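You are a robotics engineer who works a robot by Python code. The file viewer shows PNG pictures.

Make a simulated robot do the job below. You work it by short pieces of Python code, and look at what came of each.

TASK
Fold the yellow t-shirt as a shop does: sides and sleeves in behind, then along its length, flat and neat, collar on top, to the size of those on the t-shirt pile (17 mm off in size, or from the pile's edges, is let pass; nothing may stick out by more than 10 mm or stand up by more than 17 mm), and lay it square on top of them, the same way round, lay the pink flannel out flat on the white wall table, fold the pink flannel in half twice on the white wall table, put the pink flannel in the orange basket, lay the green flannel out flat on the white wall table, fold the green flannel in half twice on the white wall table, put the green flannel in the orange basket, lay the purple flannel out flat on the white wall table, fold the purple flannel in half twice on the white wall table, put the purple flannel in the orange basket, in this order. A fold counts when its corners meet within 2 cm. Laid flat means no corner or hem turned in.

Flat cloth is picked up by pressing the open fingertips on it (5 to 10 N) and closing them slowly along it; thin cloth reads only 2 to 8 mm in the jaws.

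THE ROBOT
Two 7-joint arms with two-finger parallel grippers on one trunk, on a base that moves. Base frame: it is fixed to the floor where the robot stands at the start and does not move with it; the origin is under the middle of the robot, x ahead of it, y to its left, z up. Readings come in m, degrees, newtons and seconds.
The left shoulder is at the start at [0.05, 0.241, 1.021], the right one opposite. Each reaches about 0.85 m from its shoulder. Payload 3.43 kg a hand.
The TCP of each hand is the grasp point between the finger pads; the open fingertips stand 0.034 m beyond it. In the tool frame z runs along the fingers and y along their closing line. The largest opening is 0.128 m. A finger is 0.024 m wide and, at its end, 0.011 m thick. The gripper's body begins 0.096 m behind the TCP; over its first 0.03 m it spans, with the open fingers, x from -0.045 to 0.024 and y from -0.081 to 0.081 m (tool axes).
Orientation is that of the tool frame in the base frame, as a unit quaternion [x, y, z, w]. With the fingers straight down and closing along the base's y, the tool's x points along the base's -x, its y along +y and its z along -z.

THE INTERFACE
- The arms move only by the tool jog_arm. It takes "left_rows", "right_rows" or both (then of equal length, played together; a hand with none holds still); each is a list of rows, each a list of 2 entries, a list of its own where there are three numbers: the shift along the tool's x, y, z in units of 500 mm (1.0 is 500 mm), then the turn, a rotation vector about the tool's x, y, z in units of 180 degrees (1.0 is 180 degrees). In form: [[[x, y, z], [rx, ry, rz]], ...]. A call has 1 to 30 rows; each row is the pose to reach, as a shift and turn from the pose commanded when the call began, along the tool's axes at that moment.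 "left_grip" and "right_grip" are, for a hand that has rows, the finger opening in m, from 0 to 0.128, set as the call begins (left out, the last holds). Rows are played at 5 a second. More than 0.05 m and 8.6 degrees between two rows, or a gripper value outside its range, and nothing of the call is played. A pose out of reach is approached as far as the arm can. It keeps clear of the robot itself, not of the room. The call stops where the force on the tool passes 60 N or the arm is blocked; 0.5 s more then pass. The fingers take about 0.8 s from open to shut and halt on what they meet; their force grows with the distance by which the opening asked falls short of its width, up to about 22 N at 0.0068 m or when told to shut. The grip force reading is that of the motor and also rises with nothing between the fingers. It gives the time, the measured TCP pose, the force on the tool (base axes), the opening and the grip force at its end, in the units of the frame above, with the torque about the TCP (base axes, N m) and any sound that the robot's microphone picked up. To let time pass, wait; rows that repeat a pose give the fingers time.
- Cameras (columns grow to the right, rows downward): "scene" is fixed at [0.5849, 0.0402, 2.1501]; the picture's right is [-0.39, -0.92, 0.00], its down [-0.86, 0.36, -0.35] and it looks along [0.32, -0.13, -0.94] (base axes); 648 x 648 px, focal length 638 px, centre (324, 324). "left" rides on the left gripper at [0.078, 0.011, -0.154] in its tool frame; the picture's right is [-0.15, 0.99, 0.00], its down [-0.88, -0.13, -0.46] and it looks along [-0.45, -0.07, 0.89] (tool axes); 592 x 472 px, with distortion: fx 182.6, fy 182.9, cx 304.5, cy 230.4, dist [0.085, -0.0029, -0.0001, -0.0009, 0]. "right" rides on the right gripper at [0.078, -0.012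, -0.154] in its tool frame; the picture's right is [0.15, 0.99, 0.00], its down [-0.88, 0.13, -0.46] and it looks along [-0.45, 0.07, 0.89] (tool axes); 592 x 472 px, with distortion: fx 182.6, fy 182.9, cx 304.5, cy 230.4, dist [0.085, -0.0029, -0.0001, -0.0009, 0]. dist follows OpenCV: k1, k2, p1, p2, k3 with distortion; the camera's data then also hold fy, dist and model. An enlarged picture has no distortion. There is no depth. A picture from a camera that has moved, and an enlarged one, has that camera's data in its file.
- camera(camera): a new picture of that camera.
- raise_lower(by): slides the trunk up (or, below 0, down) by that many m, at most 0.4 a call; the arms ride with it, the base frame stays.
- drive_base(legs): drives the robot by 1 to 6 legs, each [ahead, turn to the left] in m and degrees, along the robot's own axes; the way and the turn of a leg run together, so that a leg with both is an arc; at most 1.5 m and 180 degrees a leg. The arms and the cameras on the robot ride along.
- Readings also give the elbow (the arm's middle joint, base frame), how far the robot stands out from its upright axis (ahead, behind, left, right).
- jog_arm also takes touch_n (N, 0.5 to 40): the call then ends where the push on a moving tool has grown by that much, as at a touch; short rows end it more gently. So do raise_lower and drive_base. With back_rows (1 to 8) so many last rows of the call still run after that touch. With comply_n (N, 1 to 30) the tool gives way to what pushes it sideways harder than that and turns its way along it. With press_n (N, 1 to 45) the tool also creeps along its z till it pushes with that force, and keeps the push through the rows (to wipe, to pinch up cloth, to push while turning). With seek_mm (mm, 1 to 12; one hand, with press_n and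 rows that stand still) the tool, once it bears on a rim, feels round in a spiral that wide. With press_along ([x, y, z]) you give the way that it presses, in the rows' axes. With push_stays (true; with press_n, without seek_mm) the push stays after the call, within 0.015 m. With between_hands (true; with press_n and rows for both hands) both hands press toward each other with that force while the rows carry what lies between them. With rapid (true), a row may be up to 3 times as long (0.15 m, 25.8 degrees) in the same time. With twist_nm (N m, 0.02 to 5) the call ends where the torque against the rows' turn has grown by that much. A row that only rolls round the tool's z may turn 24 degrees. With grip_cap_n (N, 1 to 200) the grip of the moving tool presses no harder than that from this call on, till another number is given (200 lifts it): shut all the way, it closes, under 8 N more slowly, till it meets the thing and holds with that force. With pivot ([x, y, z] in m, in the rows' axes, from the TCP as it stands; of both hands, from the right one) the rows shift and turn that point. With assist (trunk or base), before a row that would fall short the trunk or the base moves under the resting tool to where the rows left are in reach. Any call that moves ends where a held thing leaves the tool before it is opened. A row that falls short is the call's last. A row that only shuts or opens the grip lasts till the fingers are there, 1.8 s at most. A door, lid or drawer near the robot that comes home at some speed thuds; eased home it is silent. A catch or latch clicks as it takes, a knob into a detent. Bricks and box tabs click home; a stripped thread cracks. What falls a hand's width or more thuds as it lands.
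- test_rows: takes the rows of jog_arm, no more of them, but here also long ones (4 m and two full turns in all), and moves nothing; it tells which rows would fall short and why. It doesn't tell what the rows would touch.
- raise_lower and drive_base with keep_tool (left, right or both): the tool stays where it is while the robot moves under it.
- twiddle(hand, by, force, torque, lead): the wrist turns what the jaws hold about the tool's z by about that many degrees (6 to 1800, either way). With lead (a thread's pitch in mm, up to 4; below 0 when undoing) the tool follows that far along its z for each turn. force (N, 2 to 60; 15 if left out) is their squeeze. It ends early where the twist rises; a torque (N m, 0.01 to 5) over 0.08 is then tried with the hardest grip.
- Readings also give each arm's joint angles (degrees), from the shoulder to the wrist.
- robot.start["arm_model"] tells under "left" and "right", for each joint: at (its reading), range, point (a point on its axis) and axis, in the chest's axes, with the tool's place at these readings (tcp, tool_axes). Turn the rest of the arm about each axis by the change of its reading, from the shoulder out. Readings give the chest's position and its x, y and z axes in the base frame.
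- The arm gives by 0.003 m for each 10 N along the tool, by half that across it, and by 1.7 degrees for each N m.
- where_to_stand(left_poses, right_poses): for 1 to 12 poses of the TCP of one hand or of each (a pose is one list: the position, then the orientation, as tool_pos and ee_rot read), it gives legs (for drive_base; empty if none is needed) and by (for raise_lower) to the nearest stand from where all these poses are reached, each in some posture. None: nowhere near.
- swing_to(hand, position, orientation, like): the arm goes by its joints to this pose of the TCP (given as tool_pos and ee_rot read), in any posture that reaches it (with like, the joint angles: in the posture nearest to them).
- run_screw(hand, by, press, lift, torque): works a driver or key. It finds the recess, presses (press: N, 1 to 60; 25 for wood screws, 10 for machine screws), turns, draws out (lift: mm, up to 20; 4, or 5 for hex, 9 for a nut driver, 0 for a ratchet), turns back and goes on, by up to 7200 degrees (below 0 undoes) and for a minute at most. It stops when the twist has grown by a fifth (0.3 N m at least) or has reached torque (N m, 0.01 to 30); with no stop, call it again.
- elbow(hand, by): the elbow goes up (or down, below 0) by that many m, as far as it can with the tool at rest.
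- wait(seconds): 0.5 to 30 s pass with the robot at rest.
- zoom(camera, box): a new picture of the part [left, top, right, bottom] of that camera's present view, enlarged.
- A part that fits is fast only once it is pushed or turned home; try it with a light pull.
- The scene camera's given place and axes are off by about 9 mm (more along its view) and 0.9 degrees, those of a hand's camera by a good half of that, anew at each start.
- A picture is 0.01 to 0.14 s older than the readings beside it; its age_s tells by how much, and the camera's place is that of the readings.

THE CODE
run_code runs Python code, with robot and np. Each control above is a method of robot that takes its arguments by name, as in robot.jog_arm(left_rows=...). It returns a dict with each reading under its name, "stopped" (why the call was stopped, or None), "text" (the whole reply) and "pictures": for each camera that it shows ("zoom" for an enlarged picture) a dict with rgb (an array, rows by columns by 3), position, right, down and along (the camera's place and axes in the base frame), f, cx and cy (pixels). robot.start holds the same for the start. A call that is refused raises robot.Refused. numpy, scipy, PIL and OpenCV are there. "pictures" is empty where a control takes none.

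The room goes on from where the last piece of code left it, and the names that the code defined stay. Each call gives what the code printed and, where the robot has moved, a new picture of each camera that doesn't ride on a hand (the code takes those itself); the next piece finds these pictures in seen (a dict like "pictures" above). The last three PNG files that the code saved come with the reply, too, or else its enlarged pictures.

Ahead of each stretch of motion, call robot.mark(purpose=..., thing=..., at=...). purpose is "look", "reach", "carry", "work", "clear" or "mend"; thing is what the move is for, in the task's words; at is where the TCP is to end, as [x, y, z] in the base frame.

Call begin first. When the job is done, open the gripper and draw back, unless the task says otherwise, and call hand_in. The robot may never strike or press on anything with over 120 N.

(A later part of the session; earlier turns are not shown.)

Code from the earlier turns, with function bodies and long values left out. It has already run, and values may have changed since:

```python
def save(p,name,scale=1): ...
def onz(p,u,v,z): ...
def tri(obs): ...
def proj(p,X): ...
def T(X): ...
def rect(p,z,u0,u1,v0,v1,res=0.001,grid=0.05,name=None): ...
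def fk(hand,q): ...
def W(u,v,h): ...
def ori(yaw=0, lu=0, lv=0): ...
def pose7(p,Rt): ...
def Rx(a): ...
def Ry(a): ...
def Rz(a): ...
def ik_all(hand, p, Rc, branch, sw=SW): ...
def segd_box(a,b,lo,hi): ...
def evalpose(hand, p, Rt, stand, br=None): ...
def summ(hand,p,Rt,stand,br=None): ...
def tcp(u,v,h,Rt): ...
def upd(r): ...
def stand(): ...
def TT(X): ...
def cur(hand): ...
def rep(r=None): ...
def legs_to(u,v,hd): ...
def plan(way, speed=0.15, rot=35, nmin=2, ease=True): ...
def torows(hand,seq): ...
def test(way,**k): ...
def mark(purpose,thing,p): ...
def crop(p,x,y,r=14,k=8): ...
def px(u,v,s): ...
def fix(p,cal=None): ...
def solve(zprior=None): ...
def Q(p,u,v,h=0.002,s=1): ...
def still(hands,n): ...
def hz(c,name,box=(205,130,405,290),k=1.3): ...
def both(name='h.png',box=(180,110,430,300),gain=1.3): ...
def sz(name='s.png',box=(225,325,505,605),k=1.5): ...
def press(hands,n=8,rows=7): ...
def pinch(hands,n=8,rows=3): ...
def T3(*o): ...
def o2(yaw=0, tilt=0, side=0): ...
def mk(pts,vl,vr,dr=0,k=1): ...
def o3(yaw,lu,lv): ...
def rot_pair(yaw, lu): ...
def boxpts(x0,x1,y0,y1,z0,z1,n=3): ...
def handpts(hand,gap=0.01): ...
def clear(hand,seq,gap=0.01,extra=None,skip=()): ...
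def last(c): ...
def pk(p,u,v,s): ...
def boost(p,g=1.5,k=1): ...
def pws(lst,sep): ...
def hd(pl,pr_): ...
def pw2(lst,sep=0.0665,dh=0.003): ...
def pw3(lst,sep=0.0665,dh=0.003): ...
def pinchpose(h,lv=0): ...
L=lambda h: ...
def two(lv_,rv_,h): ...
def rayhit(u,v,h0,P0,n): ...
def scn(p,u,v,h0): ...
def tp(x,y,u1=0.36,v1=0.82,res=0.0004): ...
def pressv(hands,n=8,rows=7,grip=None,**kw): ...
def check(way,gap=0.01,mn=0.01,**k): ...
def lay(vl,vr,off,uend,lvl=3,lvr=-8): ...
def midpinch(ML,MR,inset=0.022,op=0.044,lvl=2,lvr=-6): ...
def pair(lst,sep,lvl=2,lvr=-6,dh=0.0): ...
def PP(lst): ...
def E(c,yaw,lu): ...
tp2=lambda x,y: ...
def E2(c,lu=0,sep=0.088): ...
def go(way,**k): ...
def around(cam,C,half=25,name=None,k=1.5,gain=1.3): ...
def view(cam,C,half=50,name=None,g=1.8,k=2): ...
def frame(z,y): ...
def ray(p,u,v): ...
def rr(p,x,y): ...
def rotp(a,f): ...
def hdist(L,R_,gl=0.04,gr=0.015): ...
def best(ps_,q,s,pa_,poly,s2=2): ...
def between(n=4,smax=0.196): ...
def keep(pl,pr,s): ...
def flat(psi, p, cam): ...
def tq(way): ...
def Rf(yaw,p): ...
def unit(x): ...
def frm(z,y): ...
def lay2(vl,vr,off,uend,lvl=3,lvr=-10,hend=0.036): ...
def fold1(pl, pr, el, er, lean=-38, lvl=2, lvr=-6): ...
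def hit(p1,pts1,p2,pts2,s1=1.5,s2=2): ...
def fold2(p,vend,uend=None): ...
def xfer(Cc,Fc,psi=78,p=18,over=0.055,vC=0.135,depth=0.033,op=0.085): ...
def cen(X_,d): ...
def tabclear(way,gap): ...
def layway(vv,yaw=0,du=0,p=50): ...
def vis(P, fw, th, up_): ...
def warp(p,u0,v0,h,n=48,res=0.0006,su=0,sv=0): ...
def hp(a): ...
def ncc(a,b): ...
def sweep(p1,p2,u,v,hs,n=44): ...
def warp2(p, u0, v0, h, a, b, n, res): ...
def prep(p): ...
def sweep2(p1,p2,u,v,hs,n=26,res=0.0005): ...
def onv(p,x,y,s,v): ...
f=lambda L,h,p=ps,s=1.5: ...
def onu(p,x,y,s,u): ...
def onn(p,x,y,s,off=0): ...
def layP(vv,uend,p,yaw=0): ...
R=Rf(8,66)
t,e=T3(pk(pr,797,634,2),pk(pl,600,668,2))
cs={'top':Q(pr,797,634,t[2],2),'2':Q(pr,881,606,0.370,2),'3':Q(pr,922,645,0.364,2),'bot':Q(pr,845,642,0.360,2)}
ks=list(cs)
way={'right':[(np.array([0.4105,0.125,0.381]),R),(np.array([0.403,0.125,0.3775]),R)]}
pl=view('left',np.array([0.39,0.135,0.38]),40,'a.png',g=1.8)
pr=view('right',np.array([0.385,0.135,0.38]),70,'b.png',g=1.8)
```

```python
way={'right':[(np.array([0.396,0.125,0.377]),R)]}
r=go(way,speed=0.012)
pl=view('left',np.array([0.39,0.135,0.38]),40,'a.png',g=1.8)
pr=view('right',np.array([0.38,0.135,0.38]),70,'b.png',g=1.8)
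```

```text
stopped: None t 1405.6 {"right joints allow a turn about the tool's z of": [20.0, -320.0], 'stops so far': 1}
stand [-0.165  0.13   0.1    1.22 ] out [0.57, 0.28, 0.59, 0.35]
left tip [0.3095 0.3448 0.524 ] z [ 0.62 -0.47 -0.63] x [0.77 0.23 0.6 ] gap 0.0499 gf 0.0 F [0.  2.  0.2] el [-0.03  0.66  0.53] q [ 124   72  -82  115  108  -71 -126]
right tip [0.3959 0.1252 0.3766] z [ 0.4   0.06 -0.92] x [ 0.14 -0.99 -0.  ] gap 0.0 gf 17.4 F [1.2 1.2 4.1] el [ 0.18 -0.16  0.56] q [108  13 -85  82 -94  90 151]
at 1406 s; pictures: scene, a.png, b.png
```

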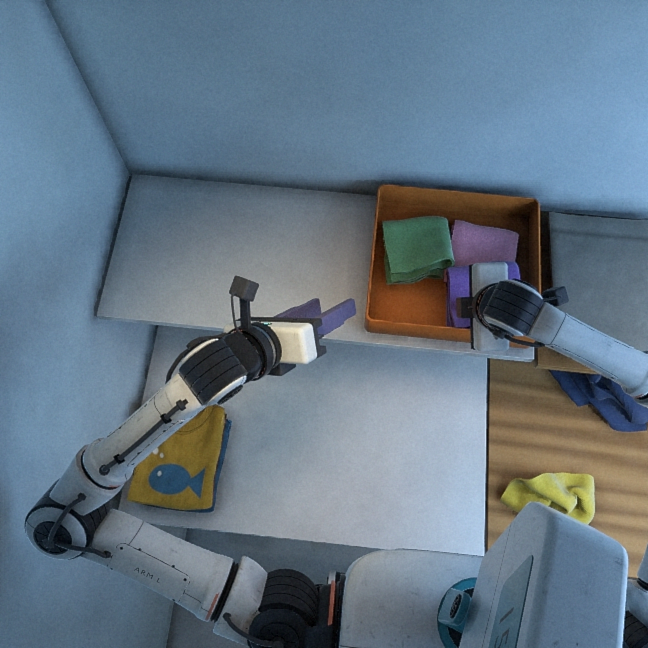

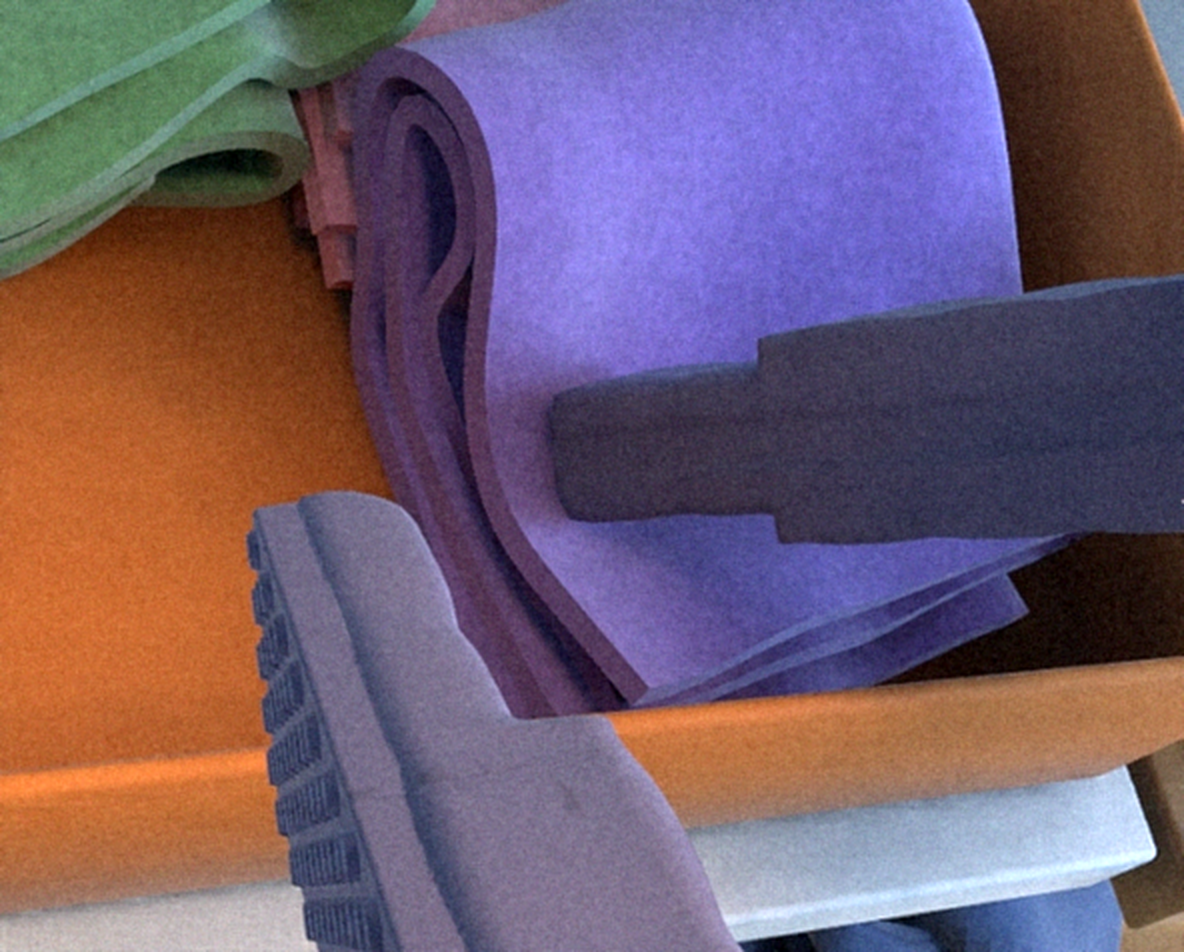

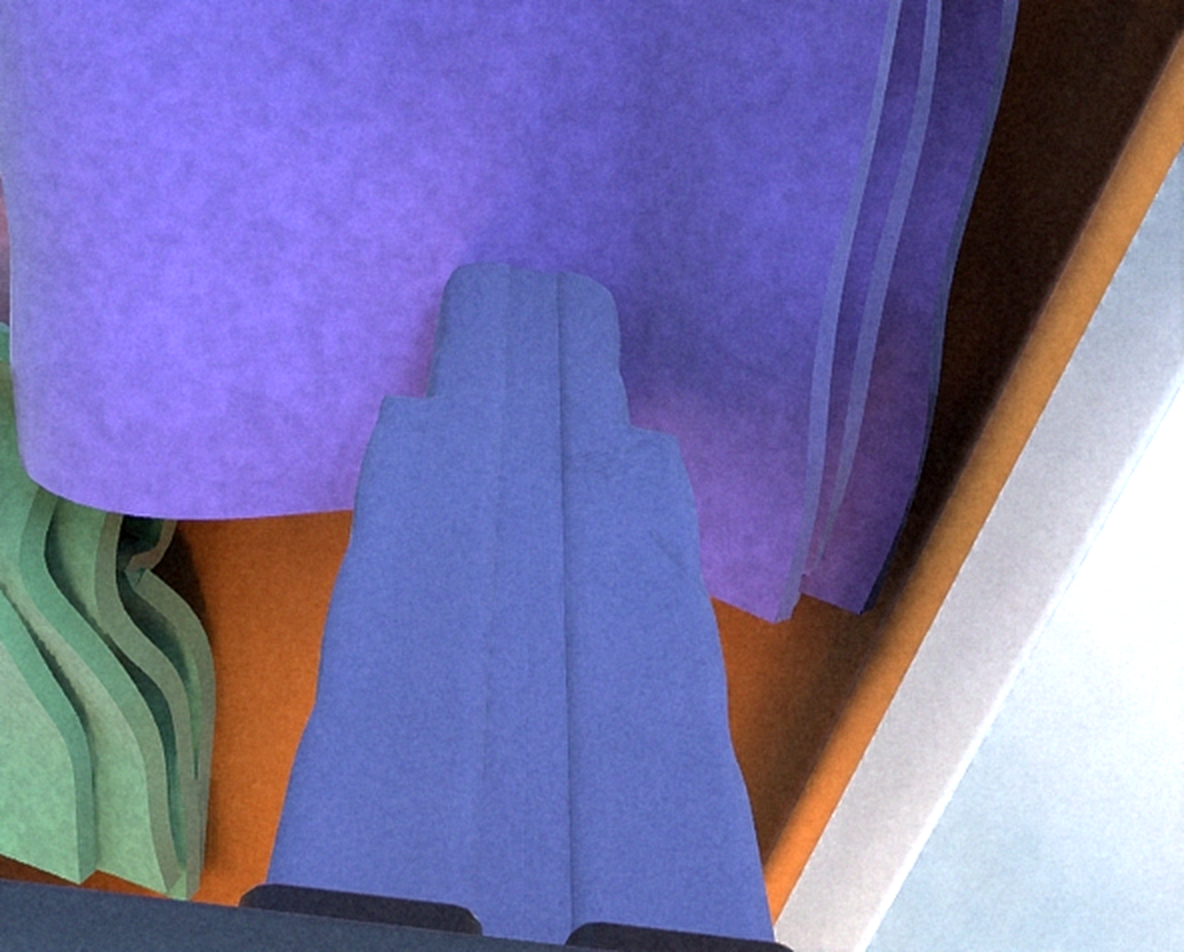

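```python
mark('clear','purple flannel',[0.397,0.125,0.405])
way={'right':[(np.array([0.394,0.125,0.384]),R),(np.array([0.397,0.125,0.405]),R)]}
r=go(way,speed=0.04)
pl=view('left',np.array([0.39,0.135,0.38]),40,'a.png',g=1.8)
pr=view('right',np.array([0.38,0.135,0.38]),70,'b.png',g=1.8)
```

```text
stopped: None t 1407.4 {"right joints allow a turn about the tool's z of": [20.0, -320.0], 'stops so far': 1}
stand [-0.165  0.13   0.1    1.22 ] out [0.57, 0.28, 0.59, 0.35]
left tip [0.3095 0.3447 0.524 ] z [ 0.62 -0.47 -0.63] x [0.77 0.23 0.6 ] gap 0.0499 gf 0.0 F [ 0.2  2.3 -1.3] el [-0.03  0.66  0.53] q [ 124   72  -82  115  108  -71 -126]
right tip [0.3964 0.1246 0.405 ] z [ 0.41  0.05 -0.91] x [ 0.13 -0.99  0.  ] gap 0.0 gf 17.6 F [-1.3 -0.4  0.7] el [ 0.17 -0.16  0.57] q [111  12 -84  79 -93  92 150]
at 1407 s; pictures: scene, a.png, b.png
```

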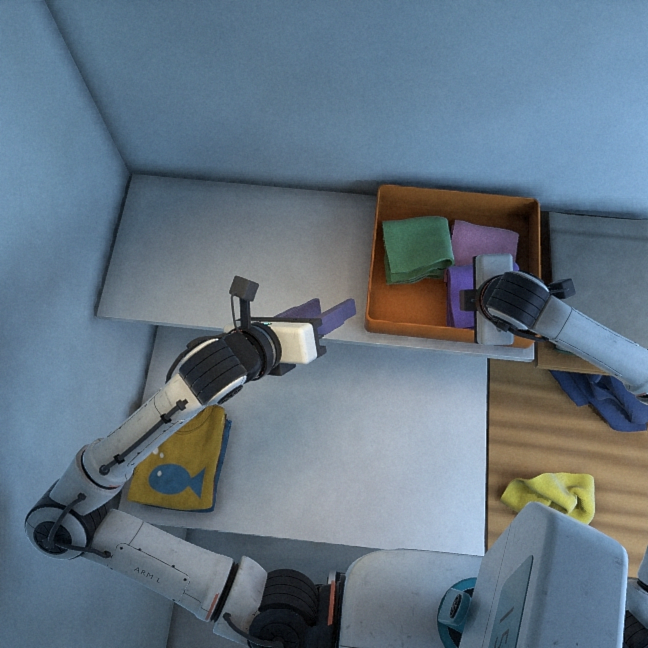

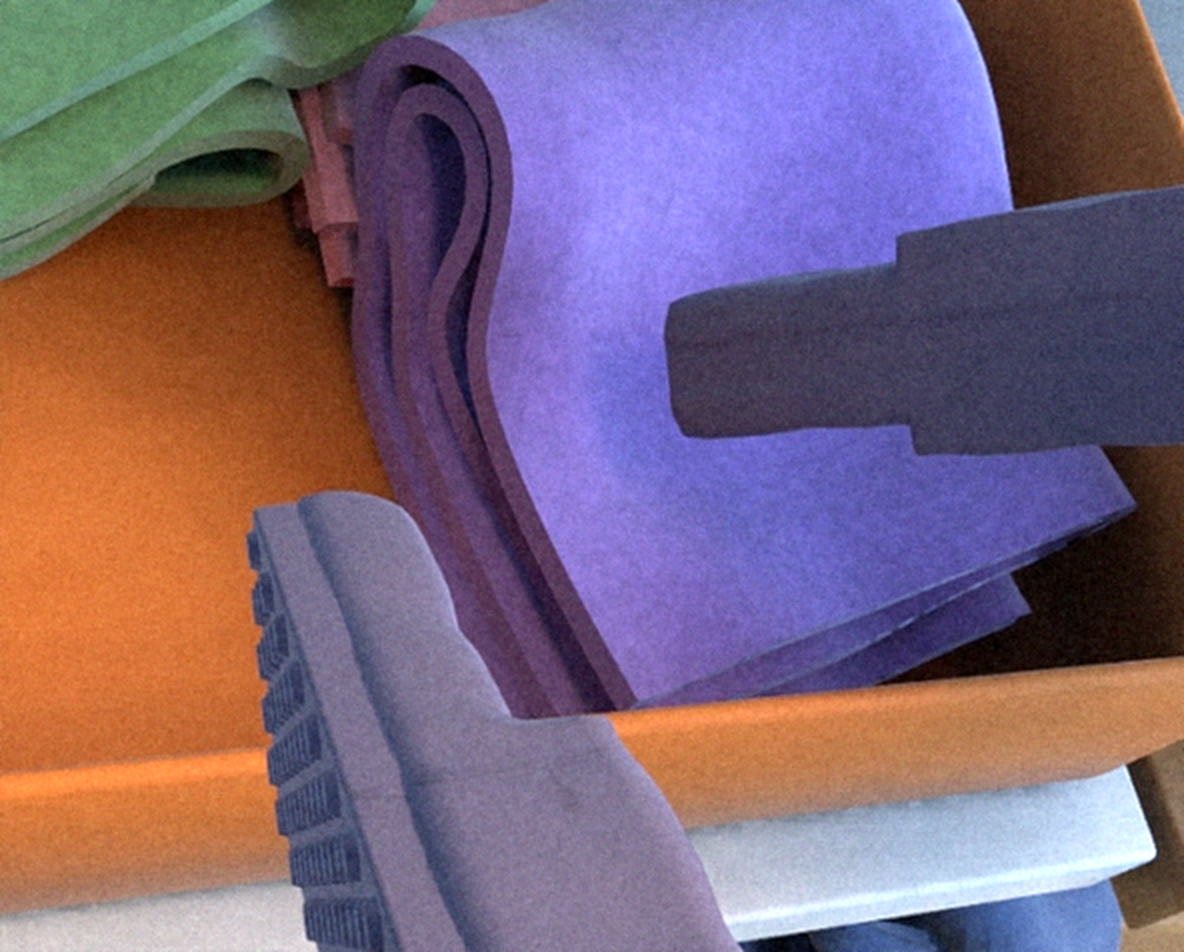

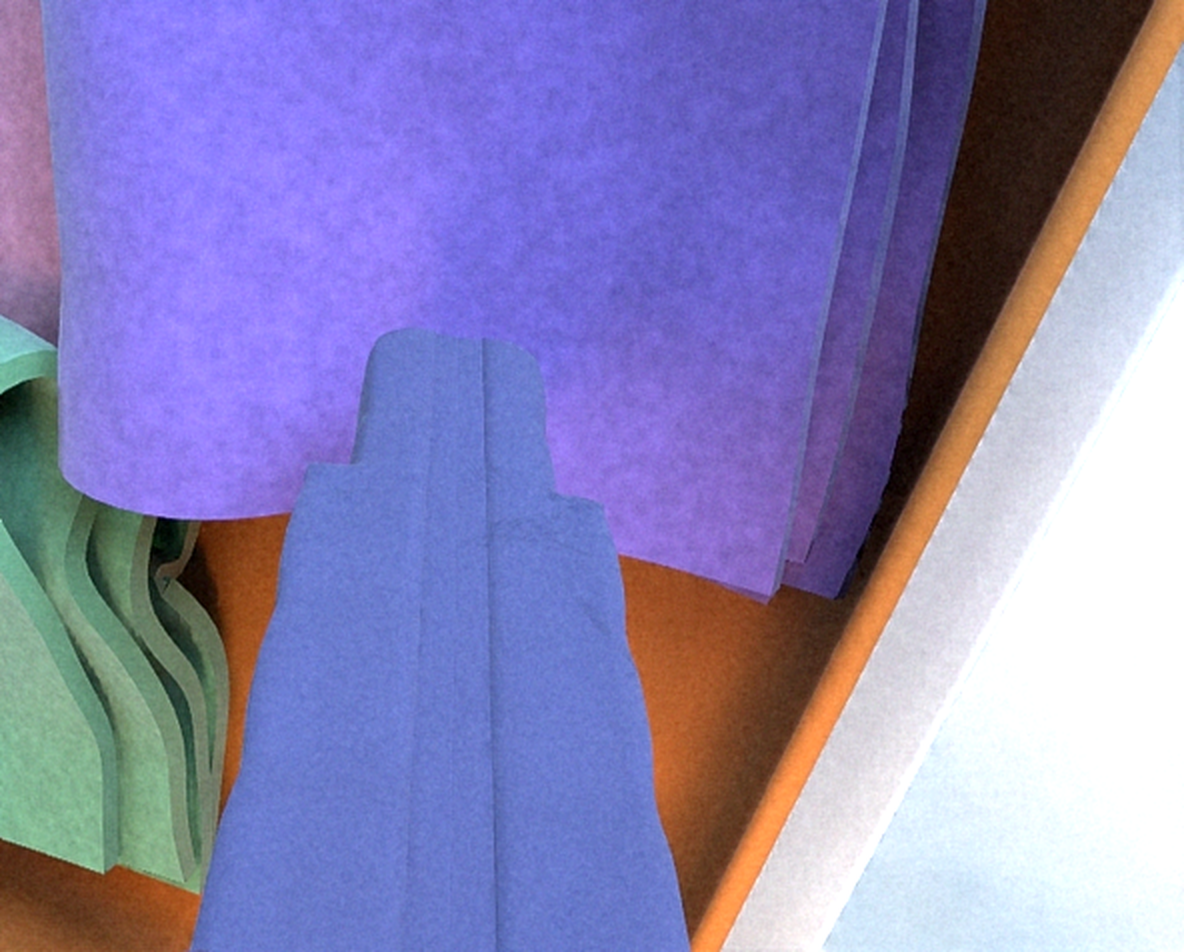

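```python
t,e=T3(pk(pr,771,595,2),pk(pl,633,710,2));print(t,e)
cs={'top':Q(pr,771,595,t[2],2),'2':Q(pr,806,563,0.370,2),'3':Q(pr,839,600,0.364,2),'bot':Q(pr,768,604,0.360,2)}
for k in cs: print(k,np.round(cs[k],4))
ks=list(cs)
for i in range(4):
    for j in range(i+1,4): print(ks[i],ks[j],round(np.linalg.norm((cs[ks[i]]-cs[ks[j]])[:2]),4),round(np.linalg.norm(cs[ks[i]]-cs[ks[j]]),4))
pr2=view('right',np.array([0.37,0.04,0.37]),60,'b.png',g=2.0)
pl2=view('left',np.array([0.37,0.04,0.37]),25,'a.png',g=2.0)
```

```text
[0.3525 0.1417 0.3777] [0.0006, 0.0006]
top [0.3519 0.1415 0.3777]
2 [0.3497 0.1383 0.37  ]
3 [0.3434 0.1444 0.364 ]
bot [0.3529 0.1521 0.36  ]
top 2 0.0039 0.0086
top 3 0.009 0.0164
top bot 0.0107 0.0207
2 3 0.0088 0.0106
2 bot 0.0142 0.0174
3 bot 0.0123 0.0129
at 1407 s; pictures: b.png, a.png
```

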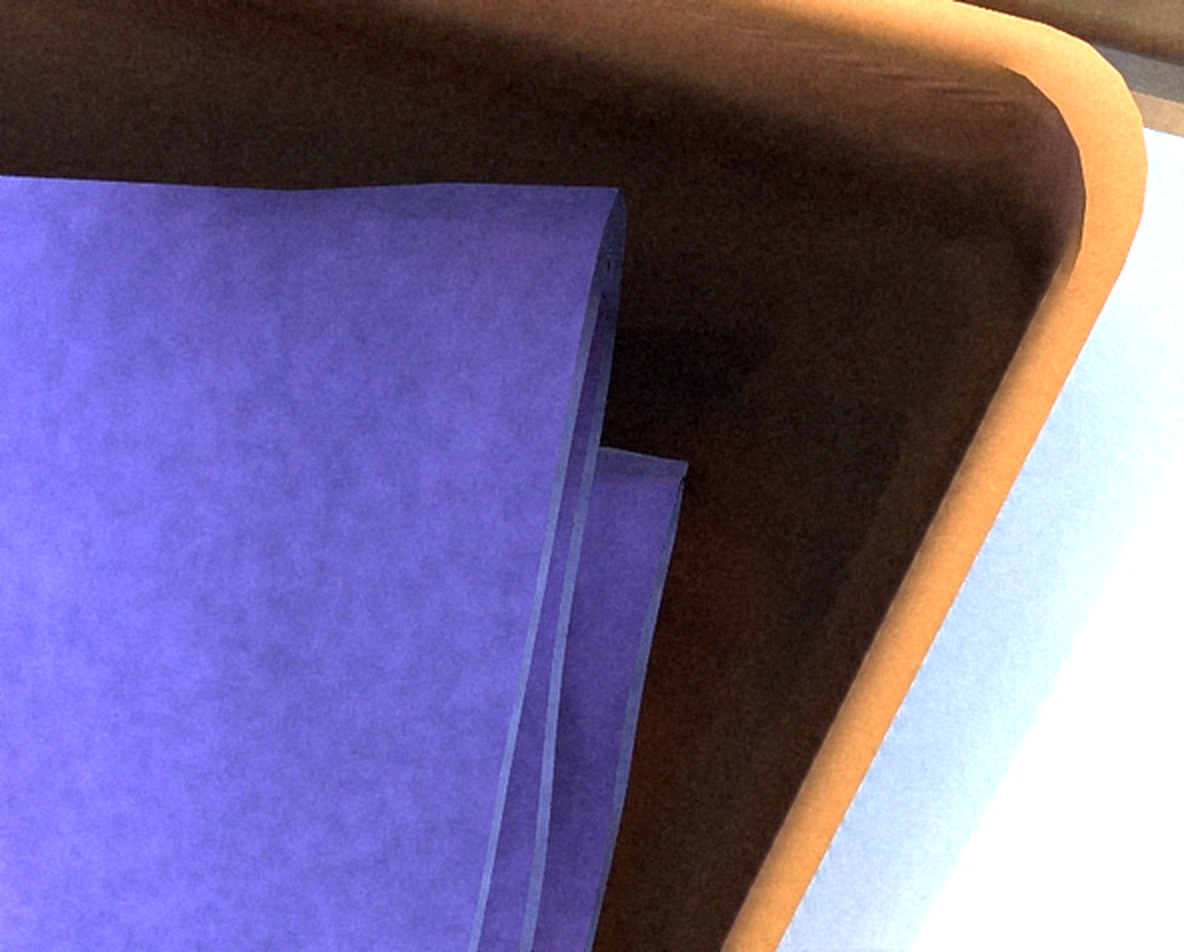

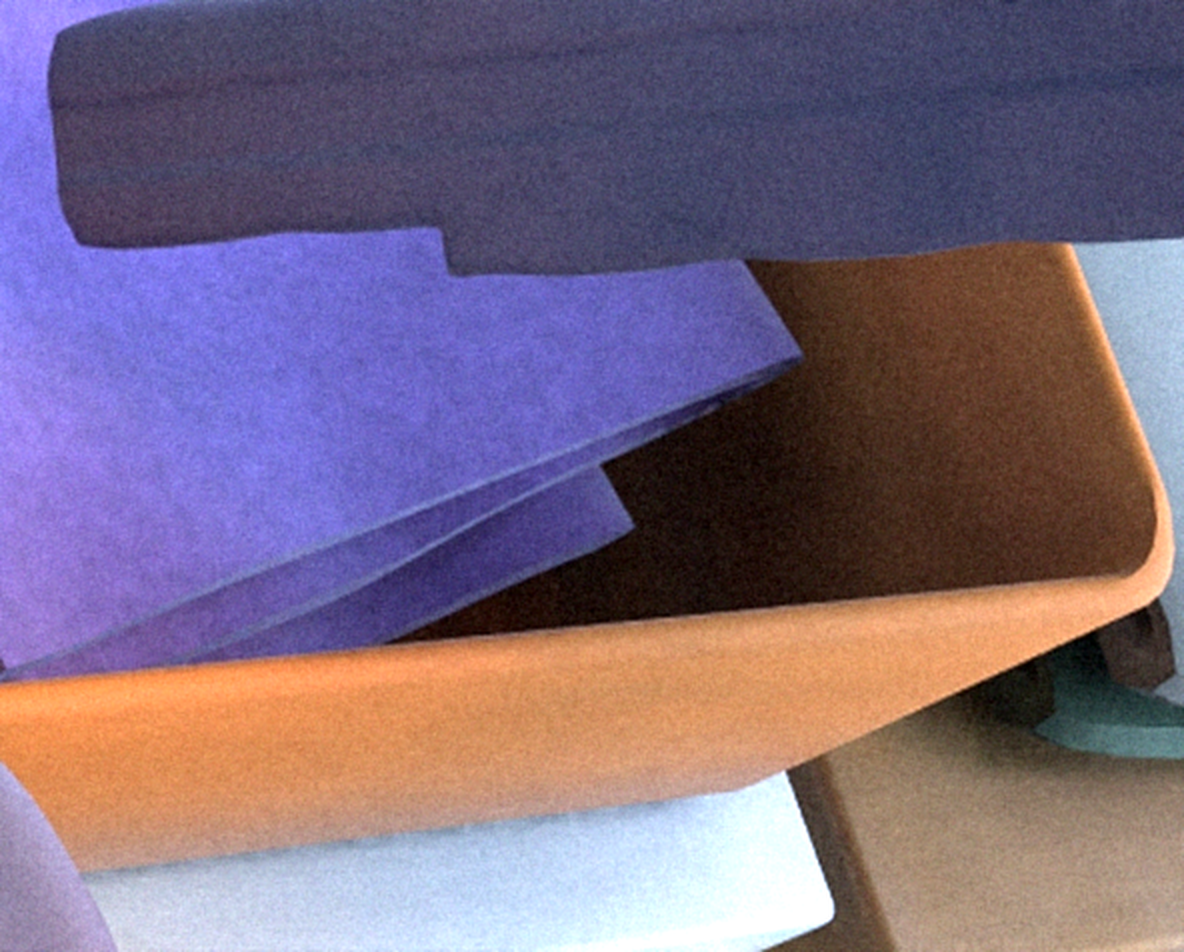

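```python
a,e1=T3(pk(pr2,621,192,2),pk(pl2,801,357,2));b,e2=T3(pk(pr2,687,463,2),pk(pl2,633,526,2))
print(a,e1,b,e2,np.linalg.norm((a-b)[:2]),np.linalg.norm(a-b))
```

```text
[0.3782 0.0191 0.3822] [0.0018, 0.0018] [0.3651 0.0375 0.369 ] [0.0017, 0.0017] 0.022586943130932968 0.026161230857893514
at 1407 s; pictures: none, as the robot has not moved
```

```python
way={'right':[(np.array([0.402,0.085,0.408]),R),(np.array([0.406,0.046,0.397]),R)]}
print(check(way,0.0,mn=0.004,skip=('basket',)))
print(test({'right':way['right']+[(np.array([0.406,0.046,0.380]),R),(np.array([0.398,0.06,0.379]),R)]}))
ps=view('scene',np.array([0.45,0.12,0.38]),70,'c.png')
pr3=view('right',np.array([0.42,0.06,0.38]),110,'b.png',g=2.0)
pl3=view('left',np.array([0.45,0.12,0.38]),70,'a.png',g=1.8)
```

```text
right {'shelf': (0.031, 'fing', 4)}
hands 0.181 0 of 5
5 rows; every row is in reach
True
6 rows; every row is in reach
True
at 1407 s; pictures: scene, c.png, b.png, a.png
```

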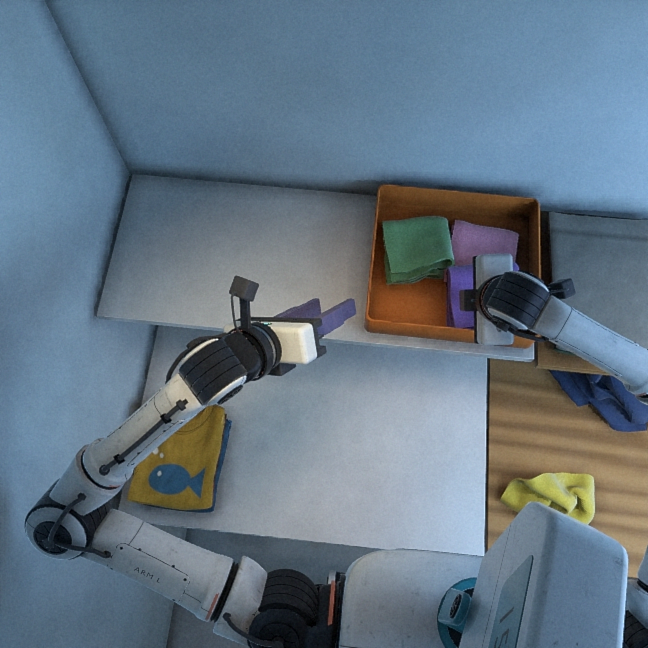

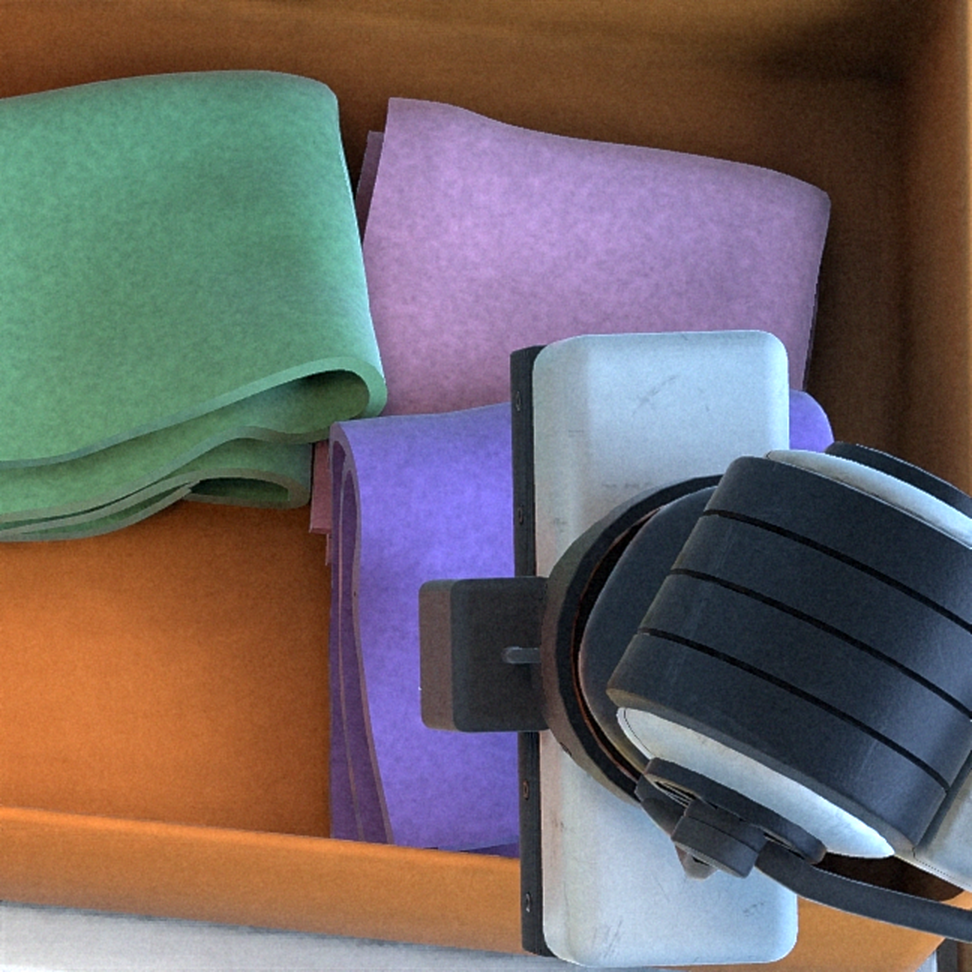

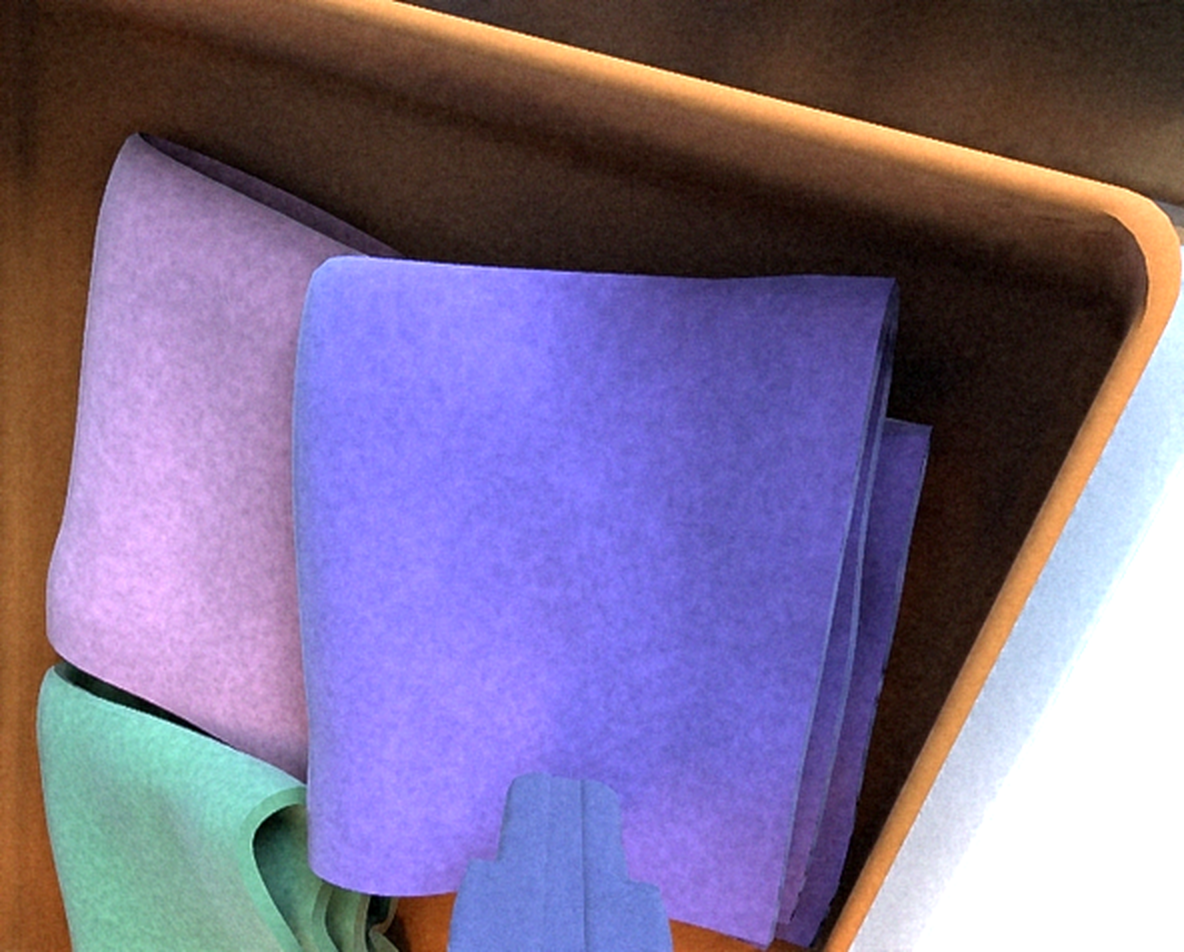

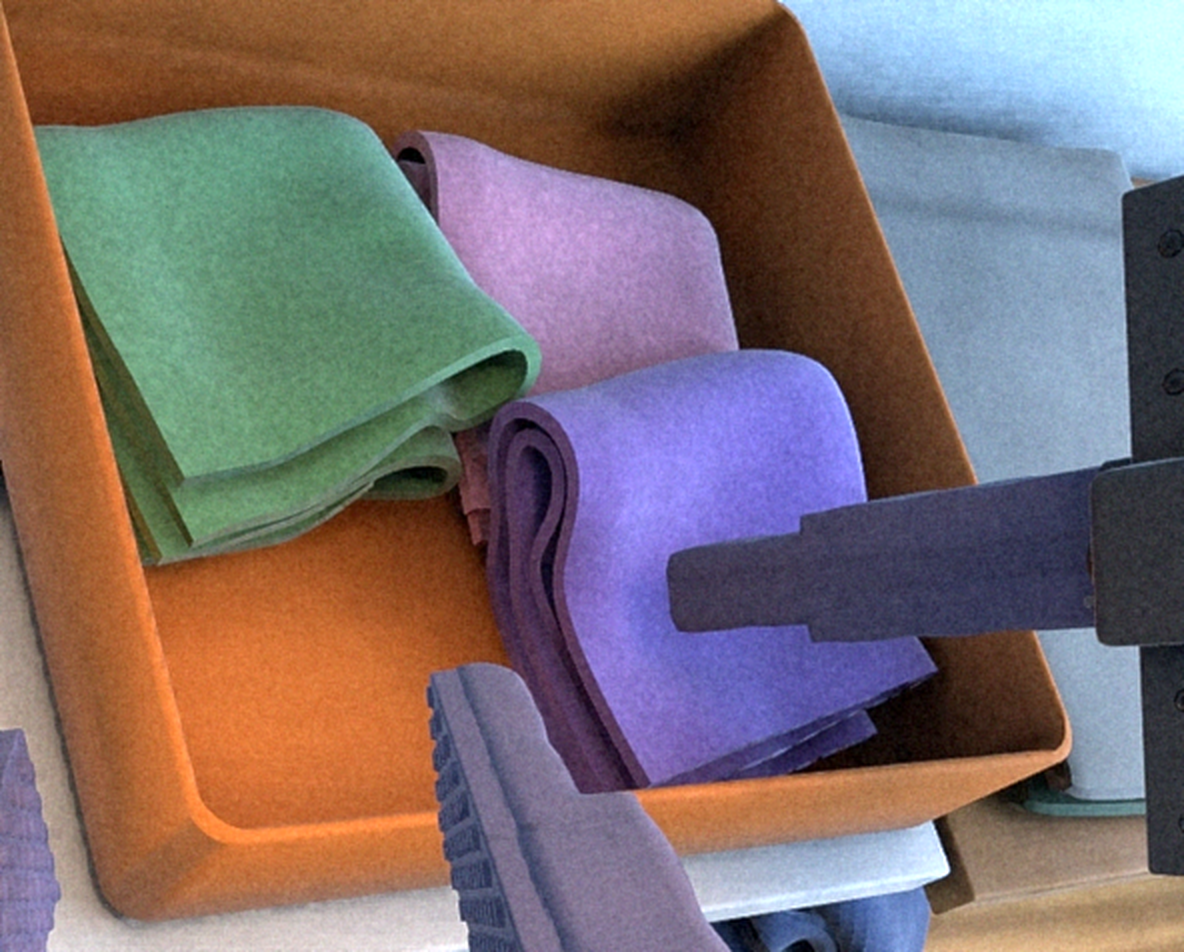

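```python
C=np.array([0.46,0.17,0.38])
gl=view('left',C,28,'a.png',g=1.8)
gr=view('right',C,45,'b.png',g=1.8)
gs=view('scene',C,32,'c.png')
for p in (gl,gr,gs): print(np.round(TT(np.array(fix(p)['position'])),3))
```

```text
[0.25  0.439 0.691]
[0.339 0.039 0.581]
[-0.055  0.321  1.395]
at 1407 s; pictures: a.png, b.png, c.png
```

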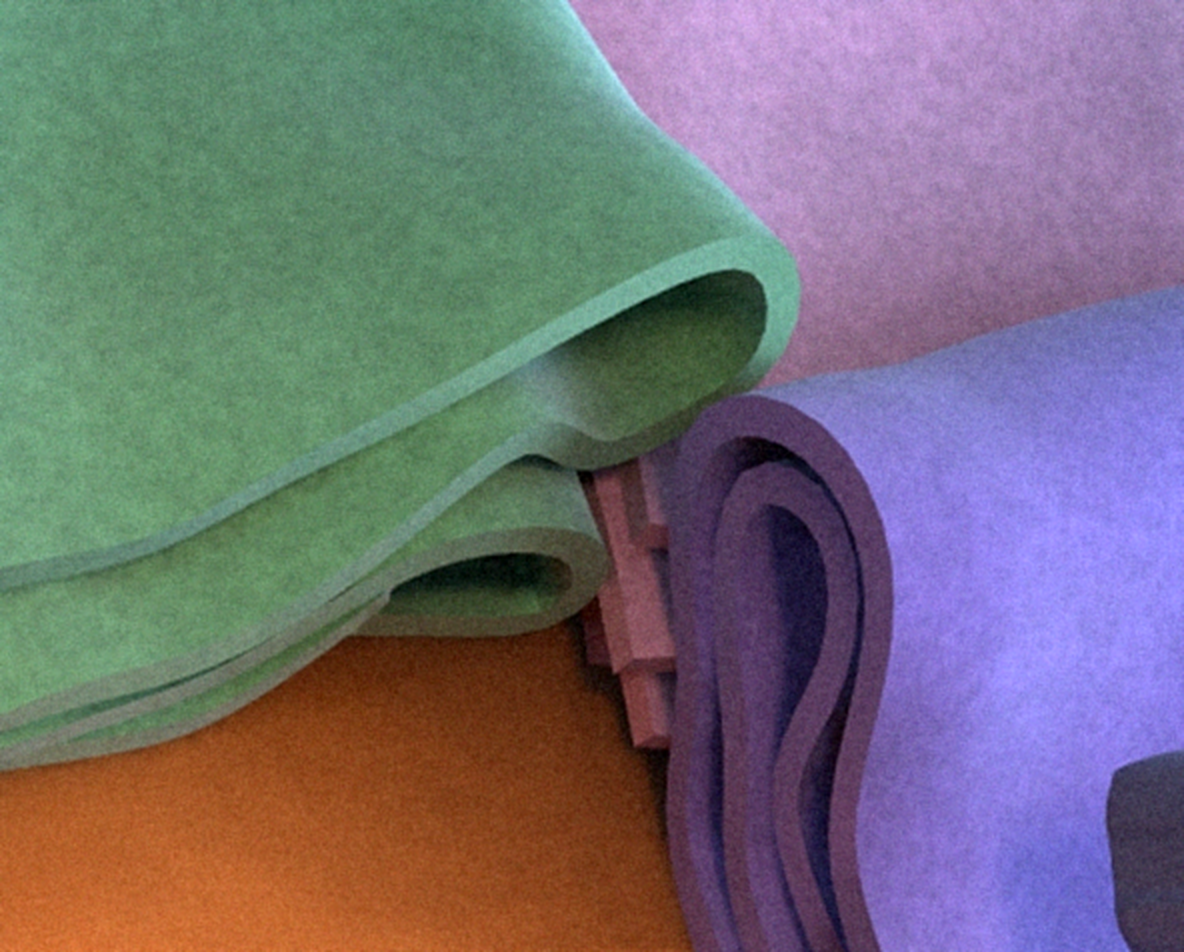

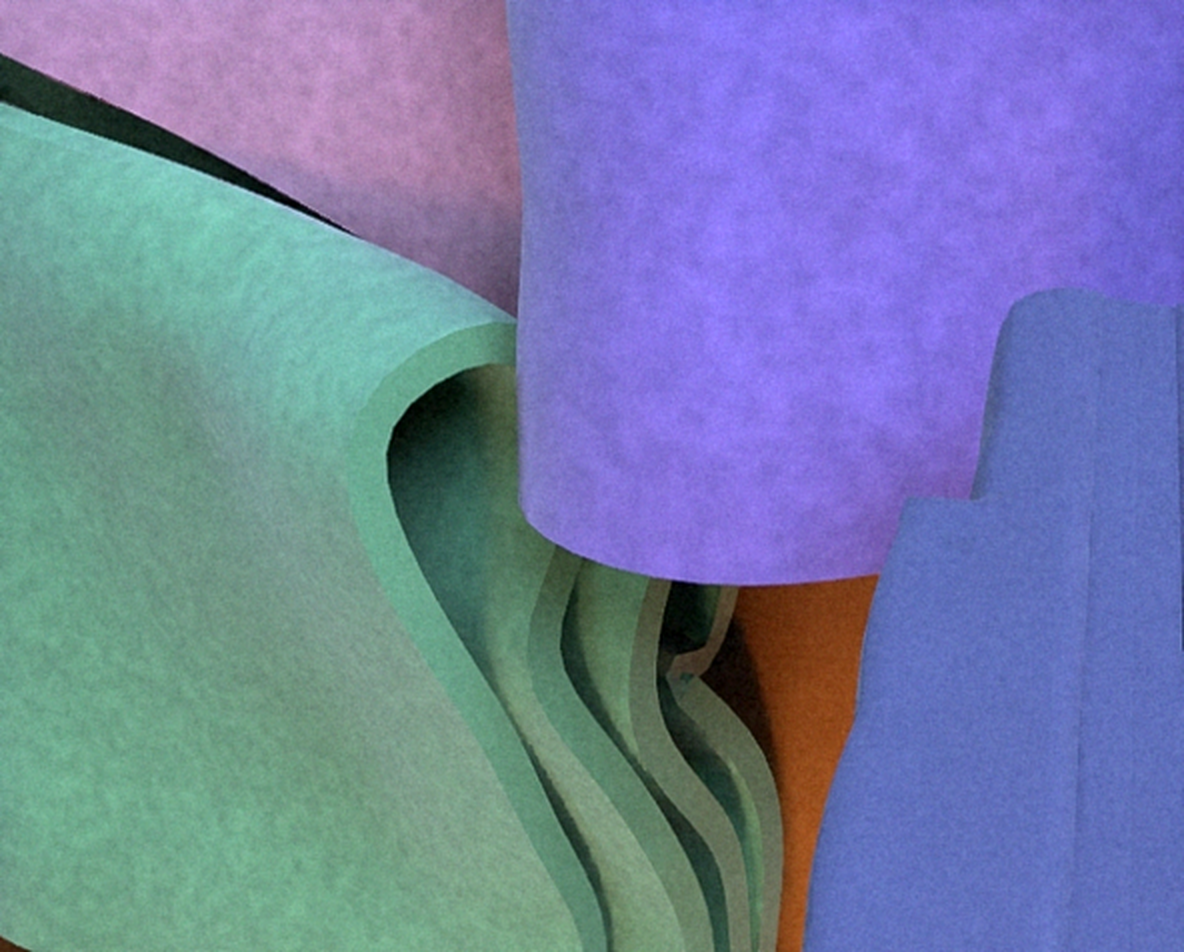

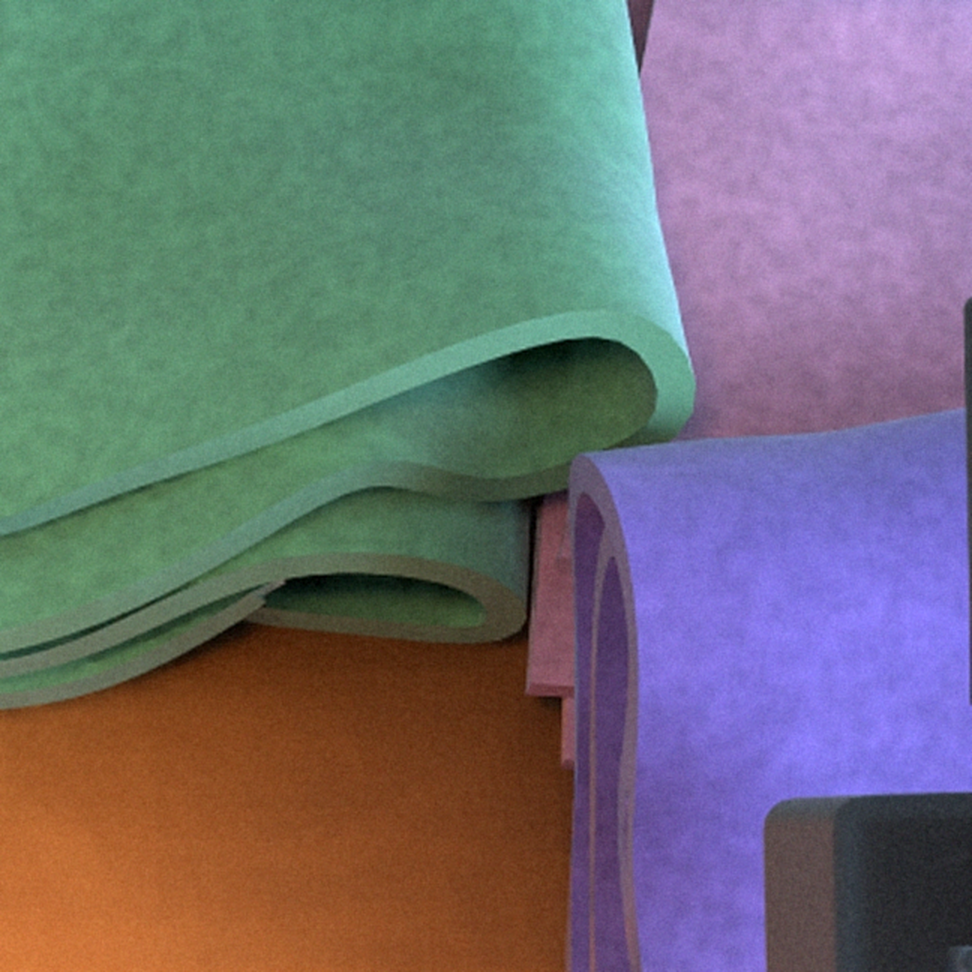

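```python
a,e1=T3(pk(gl,782,295,2),pk(gr,480,345,2));print(a,e1)
a2,e1=T3(pk(gl,782,295,2),pk(gs,672,385,1.5));print(a2,e1)
b,e2=T3(pk(gl,590,570,2),pk(gs,505,610,1.5));print(b,e2)
for h in (0.363,0.366,0.369): print(h,np.round(Q(gl,590,570,h,2),4),np.round(Q(gs,505,610,h,1.5),4))
print(np.linalg.norm((a2-b)[:2]),np.linalg.norm(a2-b))
```

```text
[0.4708 0.1521 0.3952] [0.003, 0.003]
[0.4697 0.1535 0.3979] [0.0024, 0.0024]
[0.4531 0.1668 0.369 ] [0.0022, 0.0022]
0.363 [0.4594 0.1614 0.363 ] [0.4537 0.1657 0.363 ]
0.366 [0.4575 0.1639 0.366 ] [0.4522 0.1661 0.366 ]
0.369 [0.4556 0.1665 0.369 ] [0.4508 0.1666 0.369 ]
0.02127087210247855 0.0358839797124009
at 1407 s; pictures: none, as the robot has not moved
```

```python
mark('mend','purple flannel',[0.406,0.048,0.394])
way={'right':[(np.array([0.402,0.085,0.408]),R),(np.array([0.406,0.048,0.394]),R)]}
r=go(way,speed=0.08)
pl=view('left',np.array([0.39,0.085,0.38]),40,'a.png',g=1.8)
pr=view('right',np.array([0.39,0.07,0.38]),90,'b.png',g=2.0)
```

```text
stopped: None t 1409.3 {"right joints allow a turn about the tool's z of": [30.0, -310.0], 'stops so far': 1}
stand [-0.165  0.13   0.1    1.22 ] out [0.58, 0.28, 0.59, 0.42]
left tip [0.3095 0.3448 0.524 ] z [ 0.62 -0.47 -0.63] x [0.77 0.23 0.6 ] gap 0.0499 gf 0.2 F [ 1.1  2.5 -1.2] el [-0.03  0.66  0.53] q [ 125   72  -82  115  108  -71 -126]
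right tip [0.4064 0.0479 0.3943] z [ 0.41  0.06 -0.91] x [ 0.14 -0.99  0.  ] gap 0.0 gf 17.1 F [-1.5  3.4  1.9] el [ 0.16 -0.22  0.56] q [110  25 -85  87 -92  90 144]
at 1409 s; pictures: scene, a.png, b.png
```

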